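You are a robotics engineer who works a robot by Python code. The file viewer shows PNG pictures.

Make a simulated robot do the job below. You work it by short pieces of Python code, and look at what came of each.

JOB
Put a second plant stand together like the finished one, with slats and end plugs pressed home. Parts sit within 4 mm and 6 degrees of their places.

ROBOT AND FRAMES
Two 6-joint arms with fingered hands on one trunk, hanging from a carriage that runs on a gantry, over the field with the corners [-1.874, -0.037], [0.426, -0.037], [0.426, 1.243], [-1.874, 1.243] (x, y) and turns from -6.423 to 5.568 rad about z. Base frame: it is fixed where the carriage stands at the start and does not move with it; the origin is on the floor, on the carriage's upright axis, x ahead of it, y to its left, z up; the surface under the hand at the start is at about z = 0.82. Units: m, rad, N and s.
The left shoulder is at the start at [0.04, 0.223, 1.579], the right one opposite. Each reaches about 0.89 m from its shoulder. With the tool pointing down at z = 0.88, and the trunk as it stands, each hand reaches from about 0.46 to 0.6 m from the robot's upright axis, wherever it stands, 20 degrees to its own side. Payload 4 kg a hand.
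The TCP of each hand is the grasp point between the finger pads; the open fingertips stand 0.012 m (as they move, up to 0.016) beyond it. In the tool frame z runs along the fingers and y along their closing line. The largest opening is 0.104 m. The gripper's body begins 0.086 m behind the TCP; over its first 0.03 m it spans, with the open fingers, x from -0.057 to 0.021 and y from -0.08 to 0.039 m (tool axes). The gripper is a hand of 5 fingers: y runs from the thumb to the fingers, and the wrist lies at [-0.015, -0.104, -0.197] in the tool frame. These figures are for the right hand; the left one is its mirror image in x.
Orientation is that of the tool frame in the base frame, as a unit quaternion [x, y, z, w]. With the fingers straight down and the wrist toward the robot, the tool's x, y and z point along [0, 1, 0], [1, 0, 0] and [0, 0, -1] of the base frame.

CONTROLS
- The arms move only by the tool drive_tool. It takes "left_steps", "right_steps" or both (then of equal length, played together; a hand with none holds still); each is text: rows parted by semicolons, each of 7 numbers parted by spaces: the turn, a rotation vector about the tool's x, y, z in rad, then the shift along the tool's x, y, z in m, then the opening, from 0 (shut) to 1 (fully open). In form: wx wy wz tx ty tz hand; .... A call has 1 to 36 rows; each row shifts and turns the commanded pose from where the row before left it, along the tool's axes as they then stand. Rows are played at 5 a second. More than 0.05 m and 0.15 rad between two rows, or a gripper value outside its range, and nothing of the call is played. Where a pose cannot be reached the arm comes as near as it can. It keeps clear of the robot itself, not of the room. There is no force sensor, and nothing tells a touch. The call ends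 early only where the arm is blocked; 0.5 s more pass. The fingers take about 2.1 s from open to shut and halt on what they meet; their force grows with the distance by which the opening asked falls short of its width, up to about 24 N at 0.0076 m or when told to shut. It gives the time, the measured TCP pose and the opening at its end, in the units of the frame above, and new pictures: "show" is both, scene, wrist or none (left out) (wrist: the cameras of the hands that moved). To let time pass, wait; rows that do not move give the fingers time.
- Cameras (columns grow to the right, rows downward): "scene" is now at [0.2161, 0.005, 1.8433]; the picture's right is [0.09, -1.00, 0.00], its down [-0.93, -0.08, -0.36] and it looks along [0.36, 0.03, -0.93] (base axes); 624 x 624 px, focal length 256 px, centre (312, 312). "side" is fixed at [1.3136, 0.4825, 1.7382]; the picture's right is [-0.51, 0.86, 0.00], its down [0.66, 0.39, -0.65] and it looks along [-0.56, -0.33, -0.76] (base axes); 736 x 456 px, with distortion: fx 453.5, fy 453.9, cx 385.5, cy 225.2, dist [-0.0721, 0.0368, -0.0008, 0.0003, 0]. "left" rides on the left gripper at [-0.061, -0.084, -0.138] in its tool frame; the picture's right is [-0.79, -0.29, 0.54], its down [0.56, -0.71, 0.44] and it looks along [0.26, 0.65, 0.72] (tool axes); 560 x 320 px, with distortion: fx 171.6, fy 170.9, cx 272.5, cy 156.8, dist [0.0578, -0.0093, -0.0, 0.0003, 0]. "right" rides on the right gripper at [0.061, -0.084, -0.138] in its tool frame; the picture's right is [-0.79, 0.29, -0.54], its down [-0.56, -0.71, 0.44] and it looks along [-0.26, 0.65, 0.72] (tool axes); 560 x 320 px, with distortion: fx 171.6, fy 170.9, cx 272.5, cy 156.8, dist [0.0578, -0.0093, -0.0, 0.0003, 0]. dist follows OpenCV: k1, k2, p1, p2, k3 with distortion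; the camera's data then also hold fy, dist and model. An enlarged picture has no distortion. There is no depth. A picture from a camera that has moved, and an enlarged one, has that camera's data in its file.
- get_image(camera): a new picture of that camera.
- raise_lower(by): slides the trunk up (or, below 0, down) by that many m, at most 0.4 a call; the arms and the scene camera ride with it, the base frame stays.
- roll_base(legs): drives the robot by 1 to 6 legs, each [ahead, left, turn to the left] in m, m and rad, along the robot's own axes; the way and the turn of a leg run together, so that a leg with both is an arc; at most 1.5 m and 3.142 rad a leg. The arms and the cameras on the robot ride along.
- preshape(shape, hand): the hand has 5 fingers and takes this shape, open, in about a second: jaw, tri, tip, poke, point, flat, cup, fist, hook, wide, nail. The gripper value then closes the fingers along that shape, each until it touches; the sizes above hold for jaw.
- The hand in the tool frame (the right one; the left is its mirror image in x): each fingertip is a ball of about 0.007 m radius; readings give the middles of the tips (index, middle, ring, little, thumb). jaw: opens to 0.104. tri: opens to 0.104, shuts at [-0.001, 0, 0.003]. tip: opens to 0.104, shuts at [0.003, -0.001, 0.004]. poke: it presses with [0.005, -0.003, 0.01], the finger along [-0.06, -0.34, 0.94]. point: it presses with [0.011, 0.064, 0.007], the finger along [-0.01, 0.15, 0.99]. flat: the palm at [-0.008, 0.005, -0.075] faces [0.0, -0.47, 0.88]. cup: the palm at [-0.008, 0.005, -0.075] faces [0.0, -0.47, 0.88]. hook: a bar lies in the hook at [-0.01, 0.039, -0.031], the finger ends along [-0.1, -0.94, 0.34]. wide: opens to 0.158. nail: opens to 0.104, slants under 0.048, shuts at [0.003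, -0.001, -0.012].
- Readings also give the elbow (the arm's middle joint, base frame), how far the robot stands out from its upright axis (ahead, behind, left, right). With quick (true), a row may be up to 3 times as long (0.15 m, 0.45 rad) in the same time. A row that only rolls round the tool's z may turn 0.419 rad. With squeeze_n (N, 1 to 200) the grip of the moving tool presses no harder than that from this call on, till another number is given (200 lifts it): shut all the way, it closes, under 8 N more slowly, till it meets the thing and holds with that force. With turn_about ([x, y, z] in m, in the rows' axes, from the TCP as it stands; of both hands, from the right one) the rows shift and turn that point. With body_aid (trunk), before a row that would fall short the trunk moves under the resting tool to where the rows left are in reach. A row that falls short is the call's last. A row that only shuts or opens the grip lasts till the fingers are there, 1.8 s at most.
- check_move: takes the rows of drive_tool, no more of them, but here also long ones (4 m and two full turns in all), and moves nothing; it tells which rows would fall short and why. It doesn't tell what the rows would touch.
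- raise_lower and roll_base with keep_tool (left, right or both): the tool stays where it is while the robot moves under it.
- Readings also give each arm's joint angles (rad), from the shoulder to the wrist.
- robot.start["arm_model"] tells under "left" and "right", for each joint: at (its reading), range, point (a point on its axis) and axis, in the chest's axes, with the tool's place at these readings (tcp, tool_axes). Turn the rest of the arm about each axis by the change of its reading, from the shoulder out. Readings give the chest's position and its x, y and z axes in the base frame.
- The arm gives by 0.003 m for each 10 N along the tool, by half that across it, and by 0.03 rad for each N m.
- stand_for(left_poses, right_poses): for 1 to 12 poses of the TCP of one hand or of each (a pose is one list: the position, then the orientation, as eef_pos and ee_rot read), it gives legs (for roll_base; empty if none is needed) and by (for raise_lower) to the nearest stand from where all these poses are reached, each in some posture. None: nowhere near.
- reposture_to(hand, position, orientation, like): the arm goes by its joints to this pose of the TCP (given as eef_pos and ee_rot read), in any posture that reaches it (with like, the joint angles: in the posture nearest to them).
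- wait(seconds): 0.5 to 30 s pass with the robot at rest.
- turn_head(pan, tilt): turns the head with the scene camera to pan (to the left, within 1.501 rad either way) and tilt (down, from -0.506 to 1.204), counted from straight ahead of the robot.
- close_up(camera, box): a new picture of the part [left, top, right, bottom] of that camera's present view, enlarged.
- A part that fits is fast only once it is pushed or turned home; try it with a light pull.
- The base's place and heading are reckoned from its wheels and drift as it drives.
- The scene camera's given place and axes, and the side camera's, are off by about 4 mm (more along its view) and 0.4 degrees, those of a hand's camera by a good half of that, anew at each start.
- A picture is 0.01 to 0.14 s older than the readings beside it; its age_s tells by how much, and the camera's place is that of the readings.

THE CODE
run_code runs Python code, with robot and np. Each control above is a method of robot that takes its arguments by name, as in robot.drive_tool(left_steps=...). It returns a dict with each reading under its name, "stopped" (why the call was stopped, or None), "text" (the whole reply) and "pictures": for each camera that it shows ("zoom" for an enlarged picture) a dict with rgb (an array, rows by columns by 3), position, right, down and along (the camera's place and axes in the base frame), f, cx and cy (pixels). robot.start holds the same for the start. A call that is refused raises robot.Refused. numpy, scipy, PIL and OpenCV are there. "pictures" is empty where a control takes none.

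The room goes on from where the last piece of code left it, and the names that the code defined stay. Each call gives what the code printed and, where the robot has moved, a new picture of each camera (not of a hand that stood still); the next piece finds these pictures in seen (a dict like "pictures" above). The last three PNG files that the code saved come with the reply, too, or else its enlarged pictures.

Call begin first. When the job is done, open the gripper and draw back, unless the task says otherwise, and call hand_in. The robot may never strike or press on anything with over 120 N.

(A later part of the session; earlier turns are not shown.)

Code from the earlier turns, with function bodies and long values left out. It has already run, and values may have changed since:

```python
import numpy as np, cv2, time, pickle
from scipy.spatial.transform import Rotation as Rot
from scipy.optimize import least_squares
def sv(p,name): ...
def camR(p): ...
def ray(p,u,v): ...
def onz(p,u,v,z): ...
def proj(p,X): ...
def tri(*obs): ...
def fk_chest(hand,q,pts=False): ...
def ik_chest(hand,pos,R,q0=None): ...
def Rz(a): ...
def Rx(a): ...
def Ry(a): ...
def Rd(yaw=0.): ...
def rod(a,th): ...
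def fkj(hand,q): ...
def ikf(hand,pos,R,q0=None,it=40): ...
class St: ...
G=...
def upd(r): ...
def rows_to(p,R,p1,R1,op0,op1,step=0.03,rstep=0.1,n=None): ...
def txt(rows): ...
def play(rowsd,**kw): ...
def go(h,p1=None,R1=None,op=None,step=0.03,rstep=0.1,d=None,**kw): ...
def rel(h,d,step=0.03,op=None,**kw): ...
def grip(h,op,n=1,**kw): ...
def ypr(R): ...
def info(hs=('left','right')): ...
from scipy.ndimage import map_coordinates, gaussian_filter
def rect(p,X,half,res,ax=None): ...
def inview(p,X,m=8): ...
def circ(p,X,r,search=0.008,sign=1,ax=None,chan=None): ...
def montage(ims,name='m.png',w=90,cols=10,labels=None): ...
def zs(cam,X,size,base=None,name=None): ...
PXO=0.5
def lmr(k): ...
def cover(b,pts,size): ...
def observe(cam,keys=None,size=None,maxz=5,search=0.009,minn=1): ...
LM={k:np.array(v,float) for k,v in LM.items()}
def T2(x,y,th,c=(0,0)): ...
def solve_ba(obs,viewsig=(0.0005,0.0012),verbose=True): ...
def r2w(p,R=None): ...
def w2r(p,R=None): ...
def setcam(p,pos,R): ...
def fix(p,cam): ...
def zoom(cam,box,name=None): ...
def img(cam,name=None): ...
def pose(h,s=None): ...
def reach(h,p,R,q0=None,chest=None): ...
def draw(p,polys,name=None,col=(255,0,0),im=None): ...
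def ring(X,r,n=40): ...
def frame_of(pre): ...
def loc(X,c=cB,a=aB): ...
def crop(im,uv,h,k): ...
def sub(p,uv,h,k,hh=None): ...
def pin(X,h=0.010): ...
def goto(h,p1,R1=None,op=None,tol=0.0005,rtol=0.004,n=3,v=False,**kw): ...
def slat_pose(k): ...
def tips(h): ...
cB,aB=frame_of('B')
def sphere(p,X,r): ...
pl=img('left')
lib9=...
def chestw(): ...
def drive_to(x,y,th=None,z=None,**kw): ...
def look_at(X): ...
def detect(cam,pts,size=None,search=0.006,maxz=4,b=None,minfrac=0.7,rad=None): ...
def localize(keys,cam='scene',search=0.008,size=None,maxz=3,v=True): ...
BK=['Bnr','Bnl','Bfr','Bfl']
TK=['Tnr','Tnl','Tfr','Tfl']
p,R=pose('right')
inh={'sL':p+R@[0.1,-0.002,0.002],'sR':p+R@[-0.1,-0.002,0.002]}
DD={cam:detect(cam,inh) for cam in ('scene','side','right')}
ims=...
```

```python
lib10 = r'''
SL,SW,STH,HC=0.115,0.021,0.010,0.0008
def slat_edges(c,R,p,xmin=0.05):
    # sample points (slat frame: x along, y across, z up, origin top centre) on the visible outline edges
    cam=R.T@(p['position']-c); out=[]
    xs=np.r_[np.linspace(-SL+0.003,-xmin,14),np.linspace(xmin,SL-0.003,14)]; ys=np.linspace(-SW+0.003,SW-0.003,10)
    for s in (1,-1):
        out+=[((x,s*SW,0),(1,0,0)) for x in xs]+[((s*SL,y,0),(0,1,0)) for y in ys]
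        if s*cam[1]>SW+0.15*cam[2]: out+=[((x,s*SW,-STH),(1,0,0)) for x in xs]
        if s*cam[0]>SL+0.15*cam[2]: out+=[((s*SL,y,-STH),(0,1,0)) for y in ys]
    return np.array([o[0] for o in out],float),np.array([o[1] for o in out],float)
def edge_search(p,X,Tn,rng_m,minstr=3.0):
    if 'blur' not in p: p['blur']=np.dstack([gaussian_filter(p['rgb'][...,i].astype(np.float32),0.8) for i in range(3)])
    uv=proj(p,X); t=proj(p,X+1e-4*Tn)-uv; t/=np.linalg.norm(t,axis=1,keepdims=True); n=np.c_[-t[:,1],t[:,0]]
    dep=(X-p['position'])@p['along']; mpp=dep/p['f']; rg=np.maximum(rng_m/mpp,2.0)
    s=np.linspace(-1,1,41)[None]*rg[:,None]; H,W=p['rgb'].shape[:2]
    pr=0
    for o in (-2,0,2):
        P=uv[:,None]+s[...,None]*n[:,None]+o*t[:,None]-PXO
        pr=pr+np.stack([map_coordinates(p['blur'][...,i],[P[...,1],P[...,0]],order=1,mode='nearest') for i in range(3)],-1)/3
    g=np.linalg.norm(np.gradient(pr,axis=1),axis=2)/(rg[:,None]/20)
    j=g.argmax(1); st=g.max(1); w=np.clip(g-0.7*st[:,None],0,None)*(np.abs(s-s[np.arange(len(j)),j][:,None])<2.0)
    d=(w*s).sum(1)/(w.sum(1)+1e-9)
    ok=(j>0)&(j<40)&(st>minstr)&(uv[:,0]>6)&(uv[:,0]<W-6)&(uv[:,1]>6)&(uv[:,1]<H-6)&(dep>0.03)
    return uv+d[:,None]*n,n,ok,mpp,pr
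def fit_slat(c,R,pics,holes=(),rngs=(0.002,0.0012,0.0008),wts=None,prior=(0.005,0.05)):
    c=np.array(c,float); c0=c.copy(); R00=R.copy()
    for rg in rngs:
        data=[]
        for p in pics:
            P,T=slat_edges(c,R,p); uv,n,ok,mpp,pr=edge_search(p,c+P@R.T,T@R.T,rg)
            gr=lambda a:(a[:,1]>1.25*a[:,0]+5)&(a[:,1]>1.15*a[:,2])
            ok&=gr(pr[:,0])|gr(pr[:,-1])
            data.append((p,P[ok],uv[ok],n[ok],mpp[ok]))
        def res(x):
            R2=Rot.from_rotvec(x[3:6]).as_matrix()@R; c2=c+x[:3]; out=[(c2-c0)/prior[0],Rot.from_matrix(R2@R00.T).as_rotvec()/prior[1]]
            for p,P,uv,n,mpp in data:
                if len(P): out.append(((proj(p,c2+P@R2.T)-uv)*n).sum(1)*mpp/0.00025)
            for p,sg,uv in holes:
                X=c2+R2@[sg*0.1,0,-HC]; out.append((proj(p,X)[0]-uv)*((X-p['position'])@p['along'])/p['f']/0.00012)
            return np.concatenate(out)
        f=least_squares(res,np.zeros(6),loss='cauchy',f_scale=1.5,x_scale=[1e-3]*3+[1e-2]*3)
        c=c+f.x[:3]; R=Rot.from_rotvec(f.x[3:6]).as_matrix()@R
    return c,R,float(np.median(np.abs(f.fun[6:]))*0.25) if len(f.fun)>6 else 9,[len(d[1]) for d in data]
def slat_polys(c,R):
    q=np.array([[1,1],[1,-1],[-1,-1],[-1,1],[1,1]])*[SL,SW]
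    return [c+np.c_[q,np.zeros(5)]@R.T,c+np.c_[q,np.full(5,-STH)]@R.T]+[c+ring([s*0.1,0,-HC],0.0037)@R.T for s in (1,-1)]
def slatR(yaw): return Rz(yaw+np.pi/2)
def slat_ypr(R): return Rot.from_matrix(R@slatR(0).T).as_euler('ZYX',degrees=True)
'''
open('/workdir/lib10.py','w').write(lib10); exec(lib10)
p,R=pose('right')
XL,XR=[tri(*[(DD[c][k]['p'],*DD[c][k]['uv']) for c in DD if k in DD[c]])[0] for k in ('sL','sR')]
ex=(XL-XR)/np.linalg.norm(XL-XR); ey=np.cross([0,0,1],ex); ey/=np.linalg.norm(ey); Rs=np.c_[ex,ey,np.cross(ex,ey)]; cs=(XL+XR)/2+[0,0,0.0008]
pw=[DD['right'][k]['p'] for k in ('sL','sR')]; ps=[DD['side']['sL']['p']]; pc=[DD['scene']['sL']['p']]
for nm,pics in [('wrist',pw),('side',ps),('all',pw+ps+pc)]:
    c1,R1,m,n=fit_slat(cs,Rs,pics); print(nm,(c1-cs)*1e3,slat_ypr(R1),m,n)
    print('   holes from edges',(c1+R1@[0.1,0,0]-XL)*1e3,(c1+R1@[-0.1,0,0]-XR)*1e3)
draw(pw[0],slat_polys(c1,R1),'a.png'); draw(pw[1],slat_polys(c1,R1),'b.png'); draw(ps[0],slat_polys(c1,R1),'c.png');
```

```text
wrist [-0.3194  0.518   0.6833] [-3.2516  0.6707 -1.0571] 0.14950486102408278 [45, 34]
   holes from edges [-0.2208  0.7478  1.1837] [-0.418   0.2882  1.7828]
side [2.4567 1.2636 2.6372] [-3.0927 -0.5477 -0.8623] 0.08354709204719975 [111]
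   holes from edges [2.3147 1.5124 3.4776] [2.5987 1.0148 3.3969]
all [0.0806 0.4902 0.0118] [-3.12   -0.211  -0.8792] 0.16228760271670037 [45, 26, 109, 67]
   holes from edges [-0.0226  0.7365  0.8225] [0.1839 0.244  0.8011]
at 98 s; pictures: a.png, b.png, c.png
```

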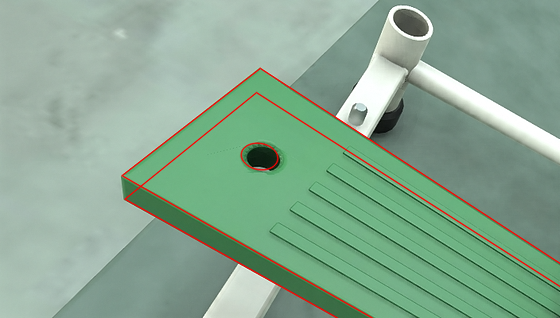

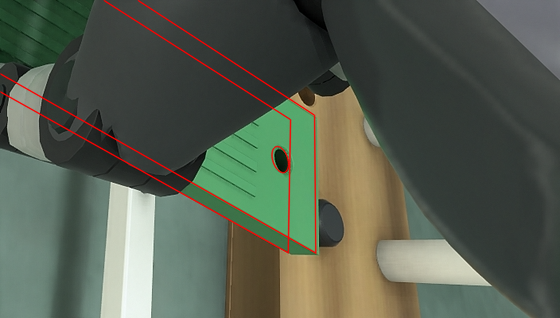

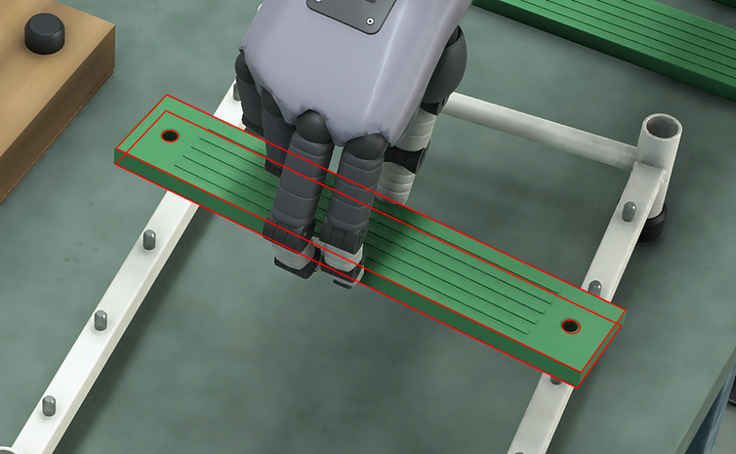

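```python
lib11 = r'''
def measure_slat(c,R,cams=('side','scene','right'),search=0.005):
    pts={'sL':c+R@[0.1,0,-HC],'sR':c+R@[-0.1,0,-HC]}; pics=[]; holes=[]; got=[]
    for cam in cams:
        b=img(cam)
        for box,ks in cover(b,pts,{'scene':110,'side':140}.get(cam,170)):
            p=zoom(cam,box); pics.append(p)
            for k in ks:
                d=circ(p,pts[k],0.0036,search)
                if d['ok'] and d['frac']>0.65 and inview(p,d['X']): holes.append((p,1 if k=='sL' else -1,d['uv'])); got.append(cam[:2]+k[1])
    c1,R1=c,R
    if len(holes)>=2: c1,R1,_,_=fit_slat(c,R,[],holes,rngs=(0,),prior=(0.003,0.02))
    c1,R1,m,n=fit_slat(c1,R1,pics,holes,rngs=(0.0015,0.001))
    G.pics=pics; G.got=got; G.m=m
    return c1,R1
def held(h):
    p,R=pose(h); return p+R@G.inh[0],R@G.inh[1]
def set_held(h,c,Rs):
    p,R=pose(h); G.inh=(R.T@(c-p),R.T@Rs)
def move_held(h,cd,Rdes,**kw):
    c,Rs=held(h); p,R=pose(h); Q=Rdes@Rs.T
    return go(h,Q@(p-c)+cd,Q@R,**kw)
def slat_err(c,R,cd,Rdes):
    return [((c+R@[s*0.1,0,-STH])-(cd+Rdes@[s*0.1,0,-STH]))*1e3 for s in (1,-1)]
def servo_slat(h,cd,Rdes,tol=0.6,ztol=1.2,n=4,step=0.02,cams=None):
    for i in range(n):
        r=move_held(h,cd,Rdes,step=step)
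        if r.get('stopped') or 'short by' in r['text']: print(r['text']); return False
        c0,R0_=held(h); c,R=measure_slat(c0,R0_,cams or ('side','scene',h)); set_held(h,c,R)
        e=slat_err(c,R,cd,Rdes); print('  L',e[0].round(1),'R',e[1].round(1),'roll %.1f'%slat_ypr(Rdes.T@R@slatR(0) if False else R)[1],G.got,'fit %.2f'%G.m,'jump',((c-c0)*1e3).round(1))
        if max(np.linalg.norm(x[:2]) for x in e)<tol and max(abs(x[2]) for x in e)<ztol: return True
    return max(np.linalg.norm(x[:2]) for x in e)<1.7*tol
'''
open('/workdir/lib11.py','w').write(lib11); exec(lib11)
set_held('right',c1,R1)
ZR=cB[2]-0.0177
def slot(i,c=None,a=None,zr=None):
    c=cB if c is None else c; a=aB if a is None else a
    x=c+Rz(a)@[0.056*i,0,0]; x[2]=(ZR if zr is None else zr)+STH; return x,slatR(a)
cd,Rdes=slot(2); print(cd)
move_held('right',cd+[0,0,0.045],Rdes)
ok=servo_slat('right',cd+[0,0,0.013],Rdes); print(ok); info('right')
c,R=held('right'); draw(G.pics[0],slat_polys(c,R),'a.png'); sv(G.pics[-1],'b.png'); sv(G.pics[-2],'c.png')
```

```text
[0.6861 0.2025 0.8827]
  L [ 0.3 -0.5  3. ] R [ 1.8 -0.3  0.3] roll -0.2 ['siL', 'siR', 'riL', 'riR'] fit 0.12 jump [ 0.3 -2.5  0.8]
  L [-0.5 -0.5  0.5] R [ 0.1 -0.4 -0.8] roll -0.2 ['siL', 'siR', 'scL', 'riL', 'riR'] fit 0.16 jump [-0.6  0.2  0.4]
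  L [0.1 1.5 0.1] R [-0.1  1.5  1.1] roll -0.1 ['siL', 'siR', 'scL', 'riL', 'riR'] fit 0.14 jump [-0.4  0.8 -1. ]
  L [ 0.2 -0.8 -0.7] R [-0.2 -0.9  0.1] roll -0.1 ['siL', 'siR', 'scL', 'riL', 'riR'] fit 0.18 jump [ 0.1  0.1 -0.1]
True
right [0.6891 0.2007 0.8971] ypr [ 5.76 -0.64 -0.19] open 0.0319 tri q [-0.08 -0.01  0.    1.54  0.07 -0.8  -0.14]
base [0.2419, 0.4566, -0.004] chest [0.2408, 0.4569, 1.509] head [-0.562, 1.18] t 102.3
at 102 s; pictures: scene, right, side, a.png, b.png, c.png
```

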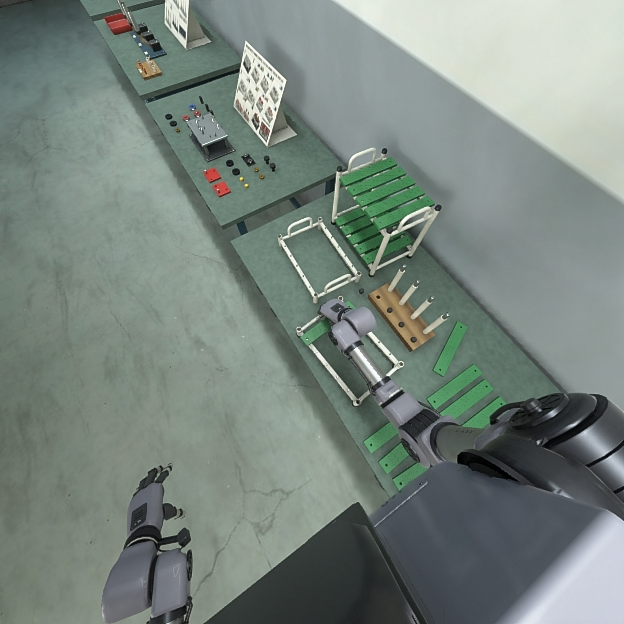

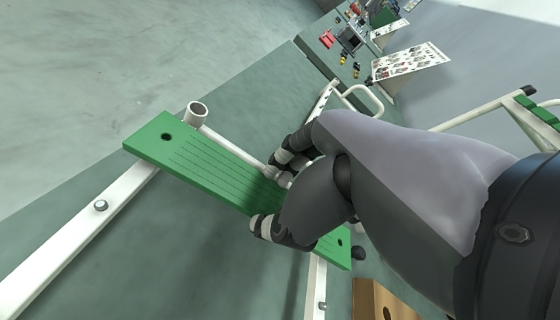

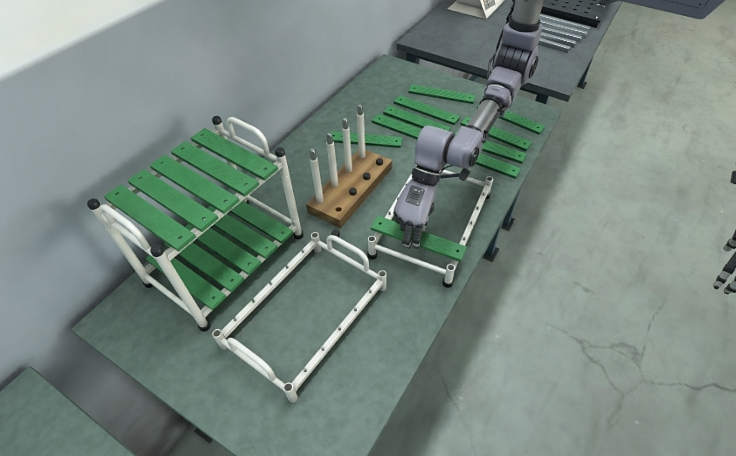

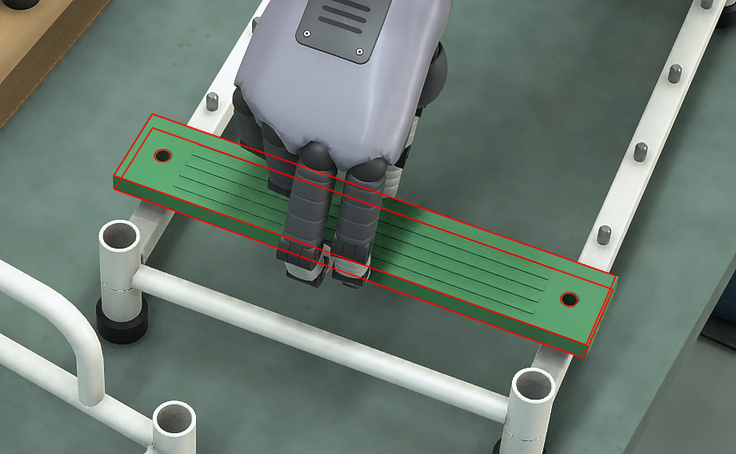

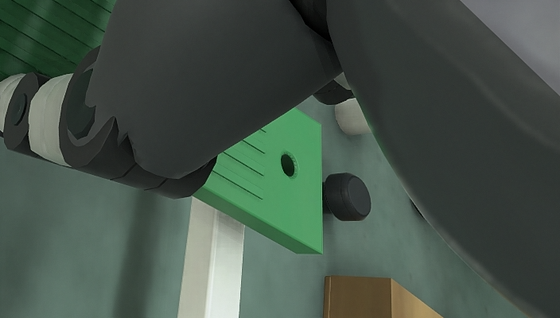

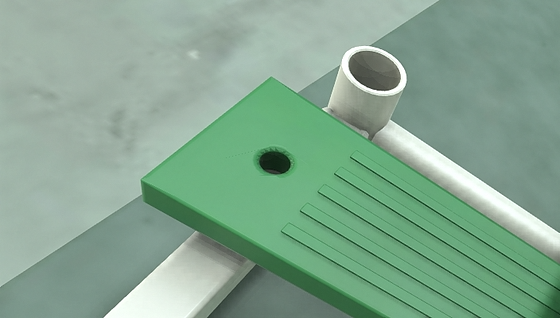

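```python
def chk(h,cd,Rdes,cams=None):
    c0,R0_=held(h); c,R=measure_slat(c0,R0_,cams or ('side','scene',h)); set_held(h,c,R)
    e=slat_err(c,R,cd,Rdes); print('  L',e[0].round(1),'R',e[1].round(1),'roll %.1f'%slat_ypr(R)[1],G.got,'fit %.2f'%G.m,'jump',((c-c0)*1e3).round(1),'tcp',pose(h)[0]); return e
rel('right',[0,0.0003,-0.007],step=0.003); chk('right',cd,Rdes)
rel('right',[0,0,-0.004],step=0.003); chk('right',cd,Rdes)
c,R=held('right'); draw(G.pics[0],slat_polys(c,R),'a.png'); sv(G.pics[-2],'c.png')
```

```text
L [-0.1 -0.6  5. ] R [-0.6 -0.6  6. ] roll 0.1 ['siL', 'siR', 'scL', 'scR', 'riL', 'riR'] fit 0.23 jump [ 0.8 -0.5 -1. ] tcp [0.6879 0.2015 0.8908]
  L [0.4 0.5 1.9] R [0.1 0.5 3. ] roll -0.0 ['siL', 'siR', 'scL', 'riL', 'riR'] fit 0.17 jump [0.2 1.3 1.3] tcp [0.6883 0.2013 0.8865]
at 104 s; pictures: scene, right, side, a.png, c.png
```

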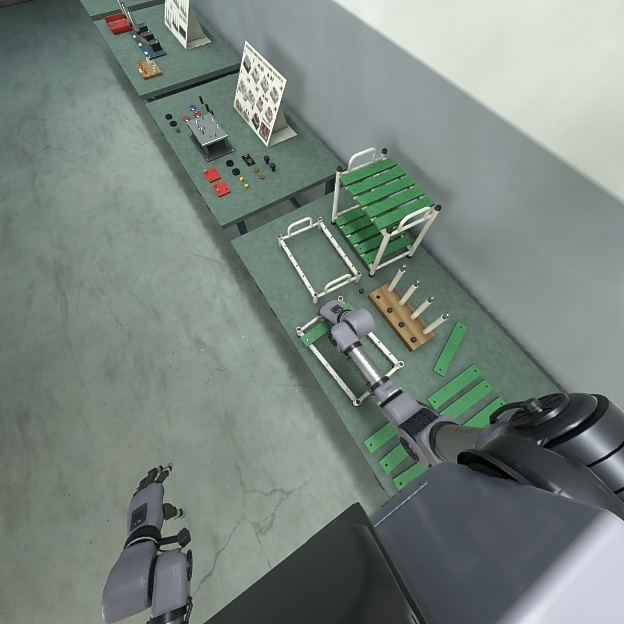

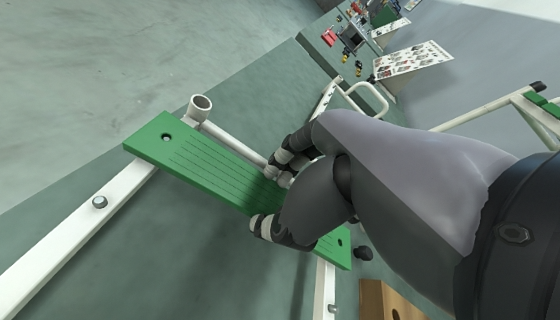

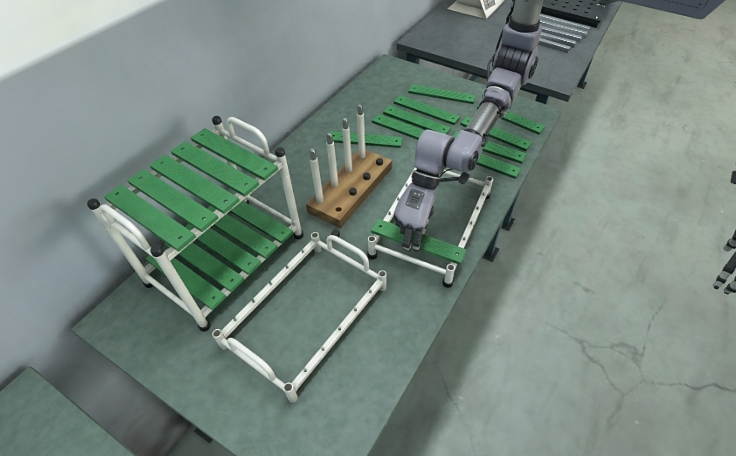

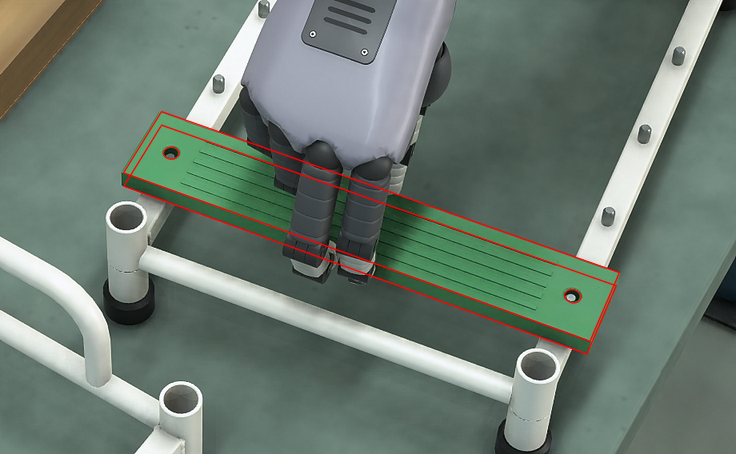

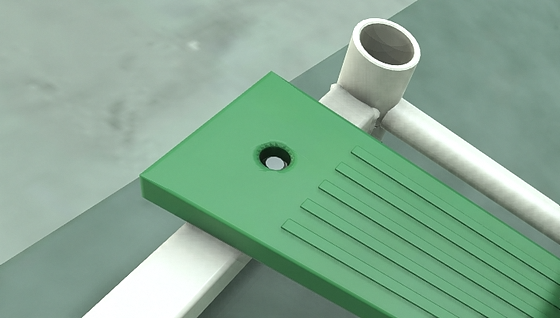

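```python
c,R=held('right')
grip('right',0.46); info('right')
rel('right',[0,0,0.04],step=0.01)
c,R=measure_slat(c,R); print(slat_err(c,R,cd,Rdes),G.got,G.m,slat_ypr(R))
sv(G.pics[-2],'a.png')
s1=zs('side',cd,123,None,'b.png')
upd(robot.preshape(shape='poke',hand='right')); print(G.s['right_fingertips'],G.s['right_opening'])
```

```text
right [0.6881 0.2008 0.8868] ypr [ 5.76 -0.64 -0.19] open 0.0481 tri q [-0.08 -0.01  0.    1.5   0.07 -0.77 -0.14]
base [0.2419, 0.4566, -0.004] chest [0.2408, 0.4569, 1.509] head [-0.562, 1.18] t 105.5
[array([-0.8956, -0.2224, -1.0459]), array([-1.081 , -0.2424, -1.0299])] ['siL', 'siR', 'scL', 'riL'] 0.13061898313801806 [ 6.1343 -0.0985 -0.0046]
[[0.0053, -0.0011, 0.0035], [-0.01, -0.0032, -0.0418], [-0.0266, -0.0072, -0.0521], [-0.0415, -0.0095, -0.0553], [0.0138, -0.0009, -0.0363]] 0.0
at 108 s; pictures: scene, right, side, a.png, b.png
```

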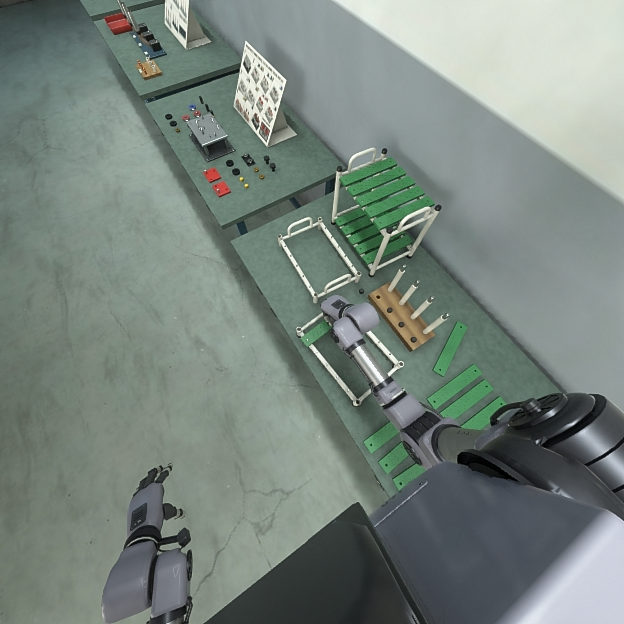

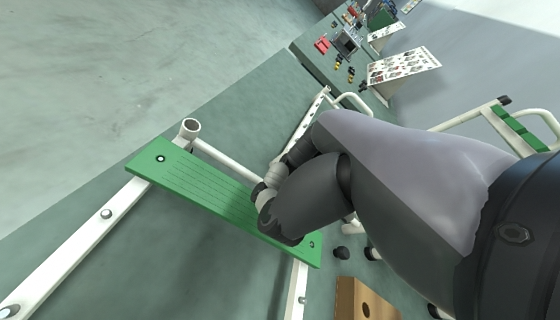

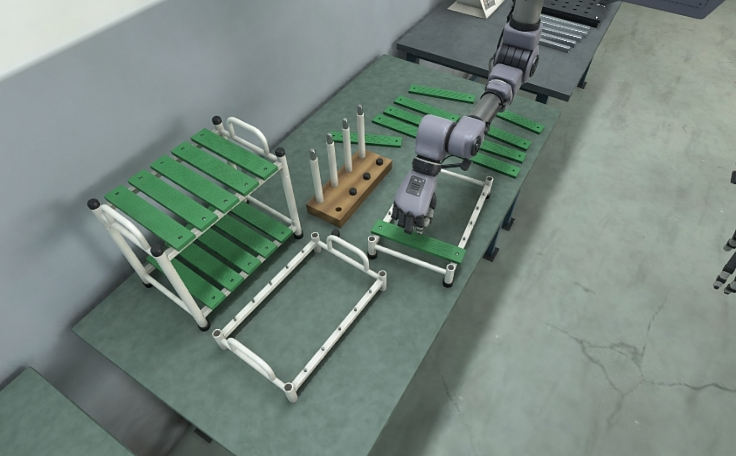

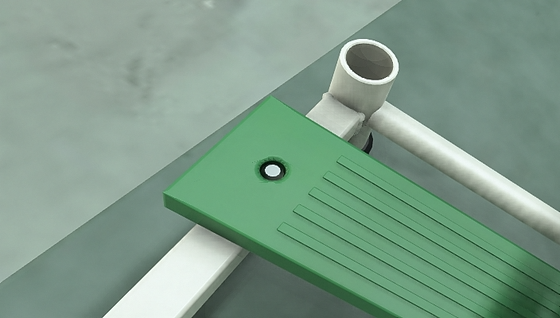

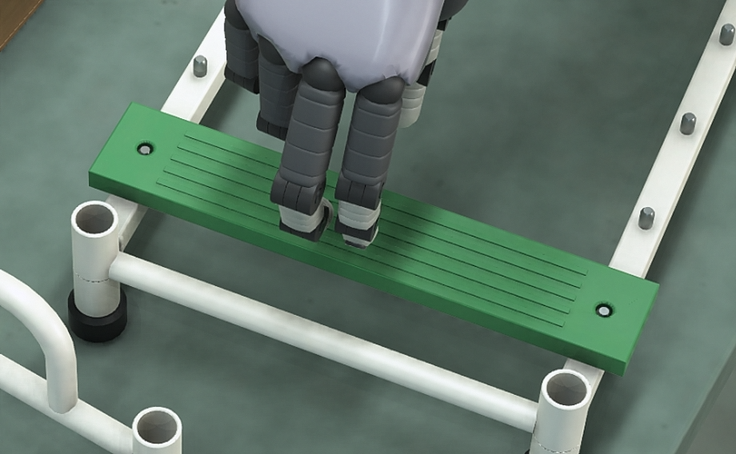

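```python
def press(h,X,R,over=0.010,tip=(0.005,-0.003,0.0105),up=0.02,hold=2,v=True):
    tip=np.array(tip)*([1,1,1] if h=='right' else [-1,1,1])
    P=np.array(X)-R@tip
    goto(h,P+[0,0,up],R,tol=0.0012,rtol=0.01,n=2)
    p0,Rm=pose(h); o=G.op[h]
    rows=rows_to(p0,Rm,P+[0,0,0.002],Rm,o,o,0.01)+rows_to(P+[0,0,0.002],Rm,P-[0,0,over],Rm,o,o,0.003)+[np.r_[np.zeros(6),o]]*hold
    r=play({h:rows}); p1,R1=pose(h)
    if v: print('  press dev',((p1-P)*1e3).round(1),'F~%.0f'%((p1[2]-P[2]+over)/0.0003),'rot',Rot.from_matrix(R1@R.T).as_rotvec().round(3),'tip',G.s[h+'_fingertips'][0],[l for l in r['text'].split('\n') if 'block' in l or 'short' in l or 'back' in l])
    rel(h,[0,0,up+over],step=0.01)
    if v: print('  after',((pose(h)[0]-P)*1e3).round(1))
sa=zs('side',cd,123)
for s in (1,-1):
    press('right',cd+Rdes@[s*0.085,0,-0.0005],Rd(aB))
go('right',cd+[0,0,0.045],Rd(aB))
sb=zs('side',cd,123)
ims=[]
for s in (1,-1):
    ims.append(np.hstack([sub(q,proj(q,cd+Rdes@[s*0.1,0,0])[0],60,3)['rgb'] for q in (sa,sb)]))
sv(np.vstack(ims),'a.png')
```

```text
STOPPED: stopped in row 1 (right hand): the arm was blocked; the commanded pose is now the measured one
['stopped in row 1 (right hand): the arm was blocked; the commanded pose is now the measured one']
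  press dev [ 4.9  2.2 -2. ] F~27 rot [ 0.008 -0.012 -0.   ] tip [0.0055, -0.0048, 0.0009] []
  after [ 2.7 -0.6 22.2]
  press dev [ 6.   1.3 -1.5] F~28 rot [ 0.003 -0.003 -0.   ] tip [0.0057, -0.0043, 0.0011] []
  after [-0.5  0.4 20.2]
at 120 s; pictures: scene, side, a.png
```

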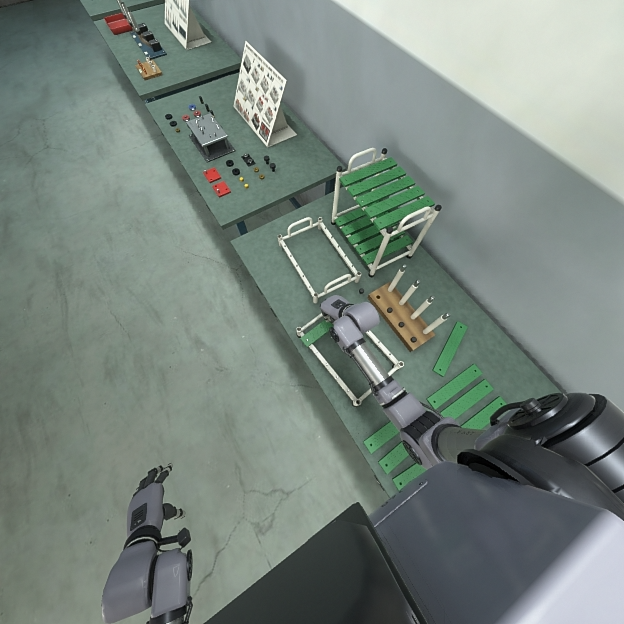

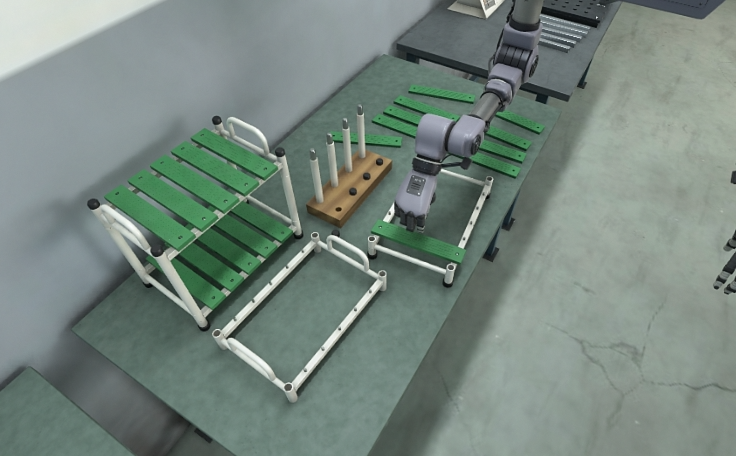

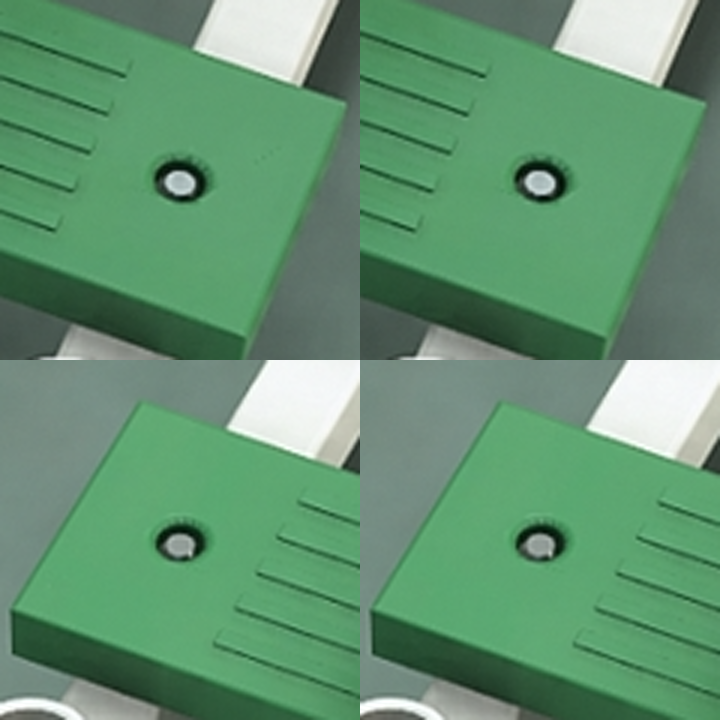

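```python
go('right',[0.60,0.19,0.96],Rd(aB))
# finished stand: plug tops
sd=img('side'); sc=img('scene')
F1=zs('side',[0.80,-0.09,1.08],123,sd); F2=zs('scene',[0.86,-0.12,1.08],104,sc); F3=zs('side',[0.9,-0.09,0.88],123,sd); F4=zs('scene',[0.9,-0.12,0.88],104,sc)
sv(F2,'a.png'); sv(F3,'b.png'); sv(F4,'c.png')
cF=np.array([0.9415,-0.1985,0]); aF=np.radians(-3.61)
for nm,z,pics in [('top',1.0827,(F1,F2)),('low',0.8827,(F3,F4))]:
    for i in (-2,-1):
        X=cF+Rz(aF)@[0.056*i,0.1,z]
        ds=[circ(p,X,0.0036,0.012) for p in pics]
        print(nm,i,[(d['ok'],d['X'].round(4)) for d in ds],tri(*[(p,*d['uv']) for p,d in zip(pics,ds)]))
```

```text
top -2 [(False, array([ 0.836 , -0.0916,  1.0827])), (True, array([ 0.8426, -0.1014,  1.0827]))] (array([ 0.8381, -0.0926,  1.0877]), np.float64(0.003991616615707249))
top -1 [(False, array([ 0.8919, -0.0952,  1.0827])), (True, array([ 0.8993, -0.1051,  1.0827]))] (array([ 0.8939, -0.096 ,  1.088 ]), np.float64(0.004072409717202723))
low -2 [(True, array([ 0.8368, -0.0927,  0.8827])), (True, array([ 0.836 , -0.0926,  0.8827]))] (array([ 0.8364, -0.0932,  0.8819]), np.float64(9.278977725329357e-05))
low -1 [(True, array([ 0.8926, -0.0965,  0.8827])), (True, array([ 0.8917, -0.0962,  0.8827]))] (array([ 0.8922, -0.0969,  0.8818]), np.float64(0.000146157637706341))
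at 122 s; pictures: scene, right, side, a.png, b.png, c.png
```

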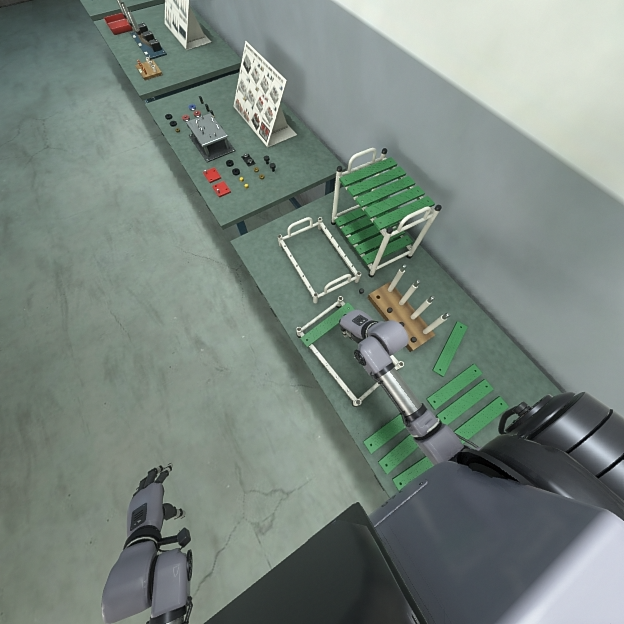

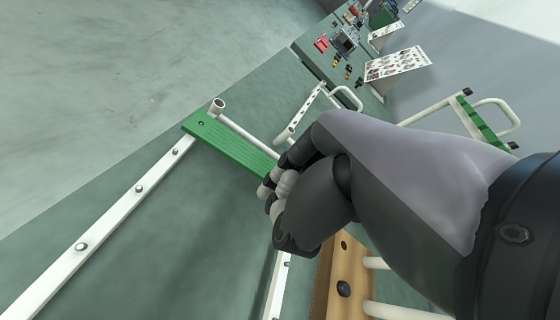

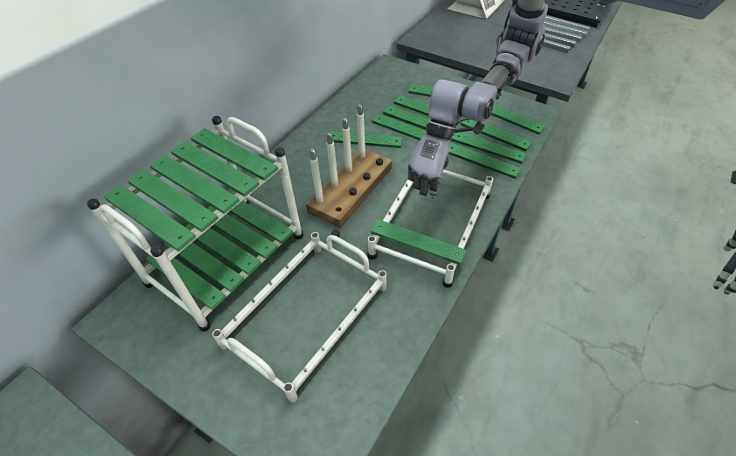

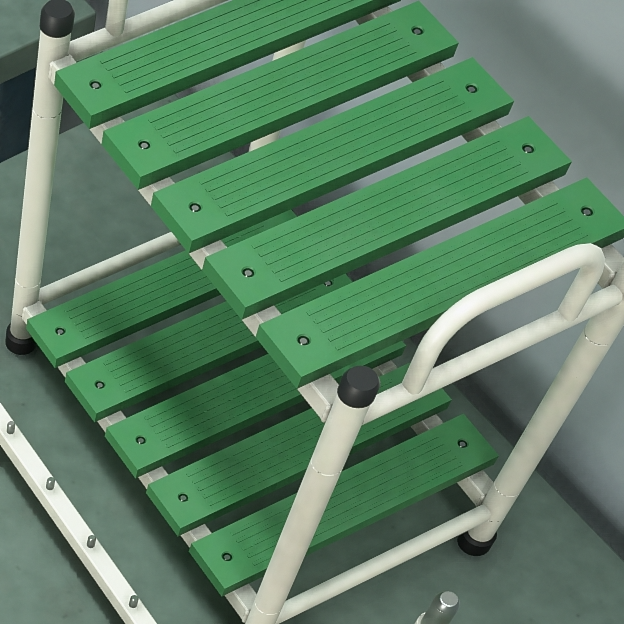

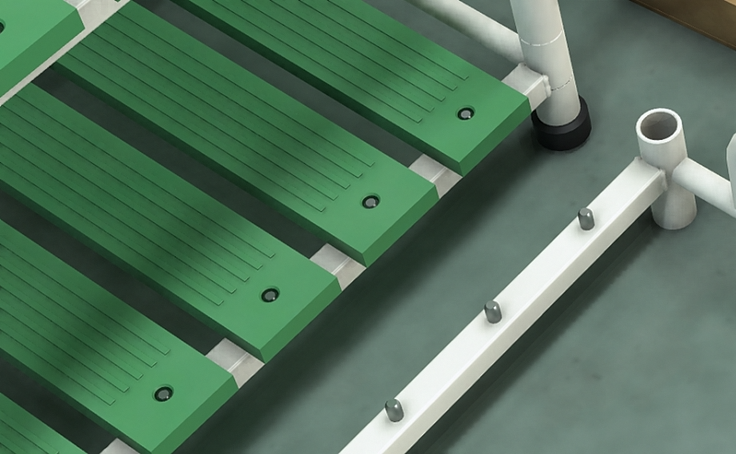

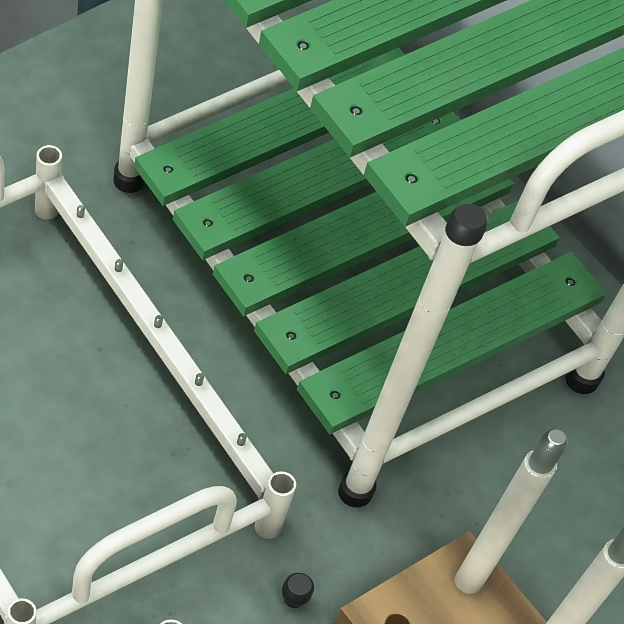

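```python
def tri_holes(cd,Rdes,cams=('side','scene'),search=0.004):
    pts={'sL':cd+Rdes@[0.1,0,-HC],'sR':cd+Rdes@[-0.1,0,-HC]}
    DD={c:detect(c,pts,search=search,minfrac=0.5,rad=0.0036) for c in cams}
    for k in pts:
        ob=[(DD[c][k]['p'],*DD[c][k]['uv']) for c in DD if k in DD[c]]
        if len(ob)>1: X,e=tri(*ob); print(k,X,((X-pts[k])*1e3).round(1),round(e*1e3,2))
        else: print(k,'only',[(c,((DD[c][k]['X']-pts[k])*1e3).round(1)) for c in DD if k in DD[c]])
tri_holes(cd,Rdes)
def side_shift(keys):
    D=detect('side',{k:LM[k] for k in keys},search=0.012); return {k:((D[k]['X']-LM[k])*1e3)[:2].round(1).tolist() for k in D}
print(side_shift(BK))
upd(robot.preshape(shape='tri',hand='right')); grip('right',0.5)
Rg=Rd(aB)@Rx(-0.015)
goto('right',cd+[0,0,0.03],Rg,n=1,tol=0.001)
goto('right',cd+[0,0,0.001],Rg,n=1,tol=0.001,step=0.01)
grip('right',0,squeeze_n=200); info('right')
sa=zs('side',cd,123); print(side_shift(BK))
rel('right',[0,0,0.006],step=0.002); info('right')
sb=zs('side',cd,123); print(side_shift(BK))
sv(sb,'a.png')
rel('right',[0,0,-0.006],step=0.002)
```

```text
sL [0.6754 0.3016 0.882 ] [ 0.  -0.3  0.1] 0.03
sR [0.6968 0.1031 0.882 ] [-0.1  0.1  0.1] 0.1
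{'Bnl': [0.0, -0.1], 'Bfr': [-0.1, -0.0], 'Bfl': [-0.1, -0.0]}
right [0.6864 0.2029 0.8833] ypr [ 6.33 -1.14  0.1 ] open 0.0366 tri q [-0.08 -0.01  0.    1.49  0.09 -0.74 -0.16]
base [0.2419, 0.4566, -0.004] chest [0.2396, 0.4562, 1.5097] head [-0.562, 1.18] t 127.9
{'Bnl': [-0.0, -0.1], 'Bfr': [-0.1, -0.0], 'Bfl': [-0.1, -0.0]}
right [0.6854 0.2023 0.8869] ypr [ 6.16 -1.06  0.02] open 0.0328 tri q [-0.09 -0.01  0.    1.51  0.09 -0.76 -0.15]
base [0.2419, 0.4566, -0.004] chest [0.2394, 0.4563, 1.5097] head [-0.562, 1.18] t 128.8
{'Bnl': [-1.0, -0.2], 'Bfr': [-3.1, -1.5], 'Bfl': [-3.4, -0.6]}
at 130 s; pictures: scene, right, side, a.png
```

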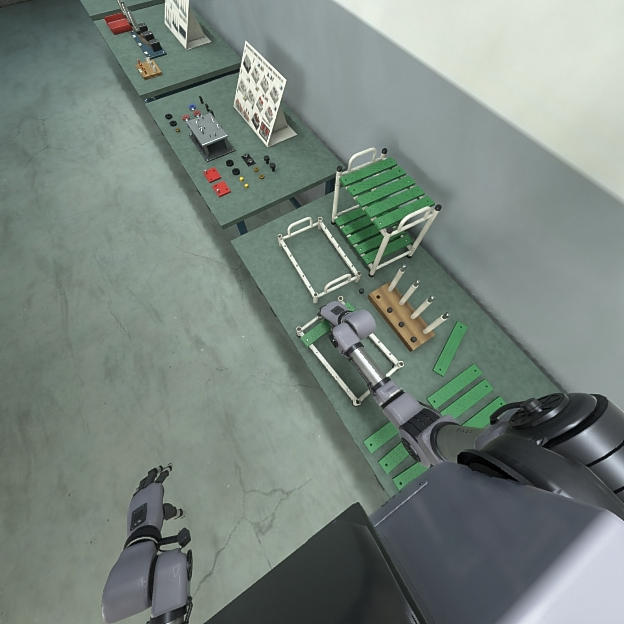

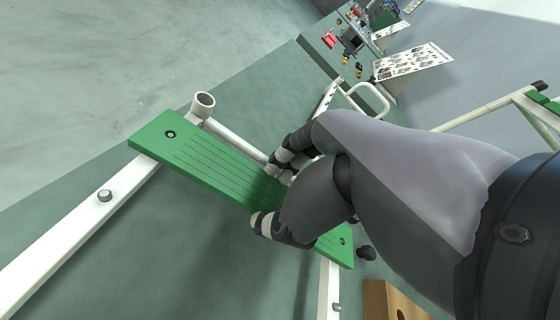

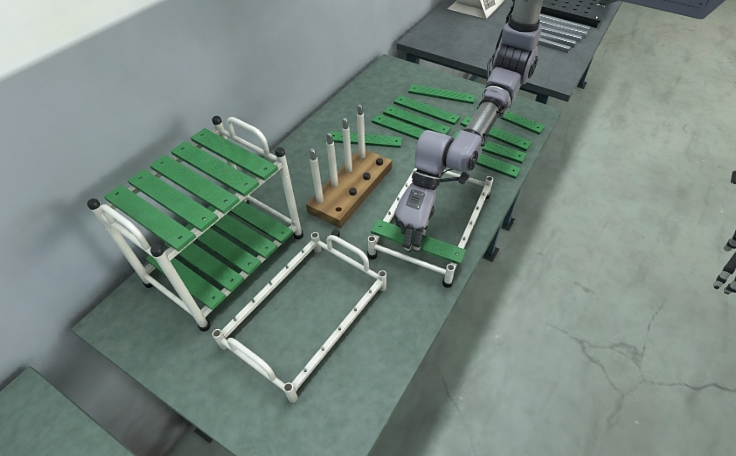

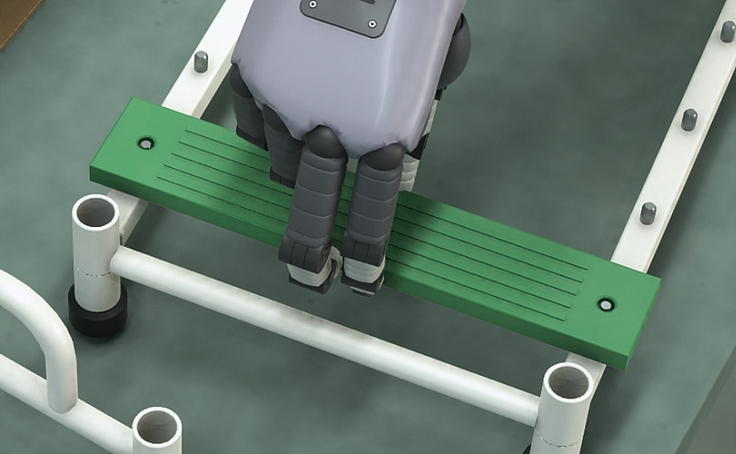

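```python
for P,yaw,pit in [([0.70,0.52,0.90],-1.3,0.6),([0.70,0.50,0.90],-1.0,0.5),([0.68,0.48,0.90],-0.9,0.4)]:
    R=Rd(yaw)@Rx(-pit); q,e,mg=reach('left',P,R); print(yaw,pit,q.round(2),round(e,4),round(mg,2),R@[0.26,0.65,0.72],np.array(P)+R@[-0.061,-0.084,-0.138])
P=[0.70,0.50,0.90]; R=Rd(-1.0)@Rx(-0.5)
go('left',[0.68,0.70,0.98],Rd(-0.6)@Rx(-0.2),step=0.04,rstep=0.14); go('left',P,R,step=0.03,rstep=0.14); info('left')
p,Rr=pose('right'); z=zs('left',p+[0,0,0.015],94); sv(cv2.resize(z['rgb'],None,fx=1.5,fy=1.5),'a.png')
```

```text
-1.3 0.6 [ 0.26  0.04  0.    1.    1.36 -1.24 -1.8 ] 0.0 0.44 [ 0.5028 -0.8391 -0.2272] [0.6018 0.6456 0.9665]
-1.0 0.5 [ 0.05 -0.09  0.    1.33  1.1  -0.95 -1.51] 0.0 0.31 [ 0.7135 -0.63   -0.3202] [0.5731 0.5847 0.9808]
-0.9 0.4 [-0.05 -0.22  0.    1.46  0.8  -0.89 -1.34] 0.0 0.18 [ 0.7501 -0.527  -0.41  ] [0.5507 0.5448 0.9944]
left [0.7005 0.5003 0.8992] ypr [-57.75 -28.72   0.51] open 0.1038 jaw q [ 0.05 -0.09  0.    1.33  1.1  -0.96 -1.52]
base [0.2419, 0.4566, -0.004] chest [0.2398, 0.4562, 1.5098] head [-0.562, 1.18] t 133.4
at 133 s; pictures: scene, left, side, a.png
```

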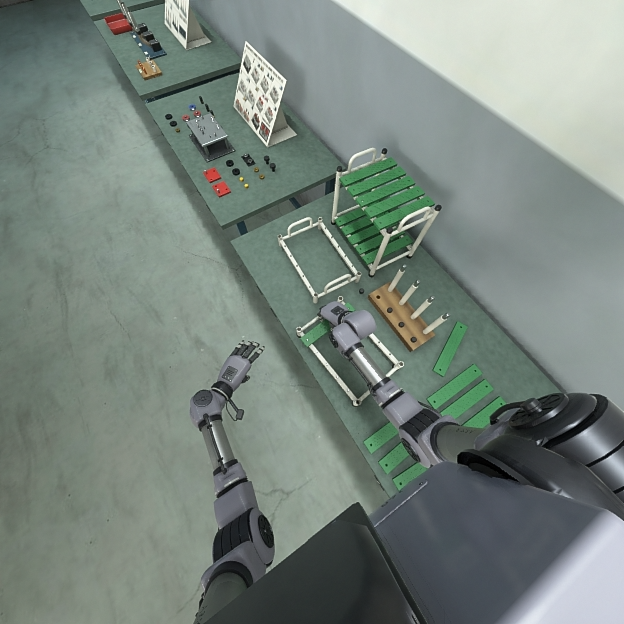

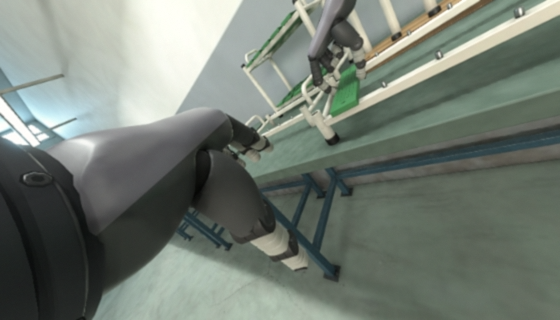

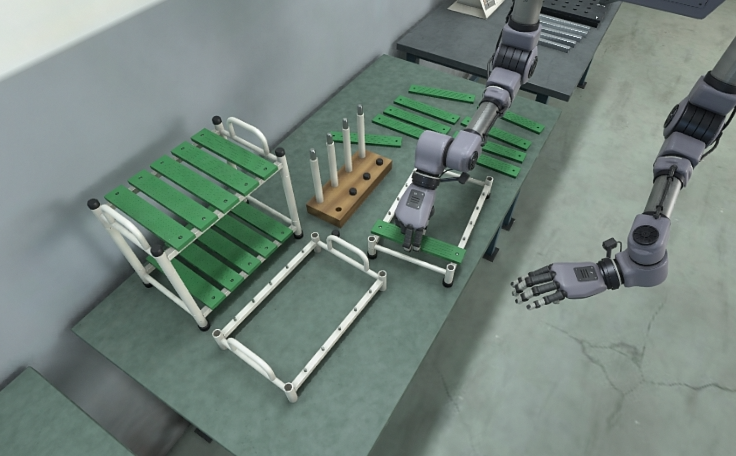

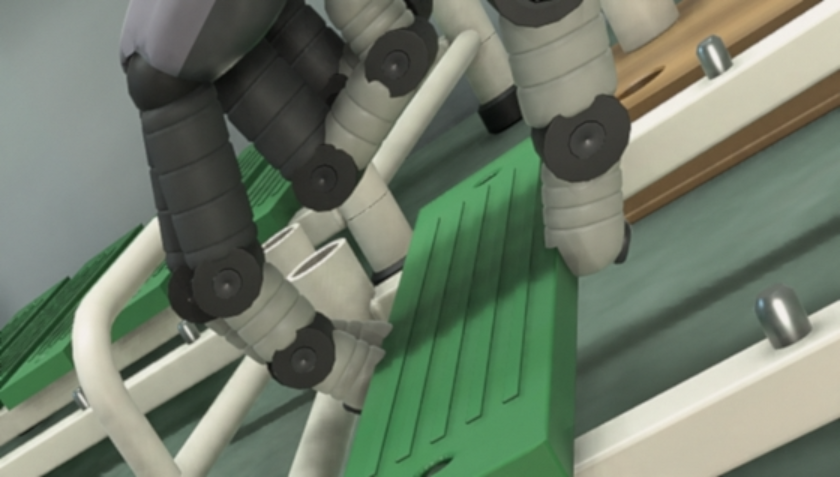

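```python
p,Rr=pose('right'); z=zs('left',p+[0,0,0.01],110)
u=Rz(aB)@[1,0,0]; vv=Rz(aB)@[0,1,0]
outs=[]
for off in (0.008,0.0):
    X=cd+vv*off
    im,n,e1,e2=rect(z,X+[0,0,0.015],0.06,0.00025,(-u,np.array([0,0,-1.])))
    for k in (-1,0,1):
        x0=int(n+(k*0.056-0.021)/0.00025); x1=int(n+(k*0.056+0.021)/0.00025); y0=int(n+0.015/0.00025); y1=int(n+0.025/0.00025)
        cv2.rectangle(im,(x0,y0),(x1,y1),(255,0,0),1)
    outs.append(im[:400])
sv(np.hstack(outs),'a.png'); print(G.s['right_fingertips'],p-cd)
```

```text
[[0.0081, 0.025, 0.0047], [-0.0102, 0.025, 0.0041], [-0.0267, -0.0044, -0.065], [-0.0429, -0.0069, -0.0705], [0.0001, -0.0254, 0.003]] [ 0.0003  0.0002 -0.0011]
at 133 s; pictures: a.png
```

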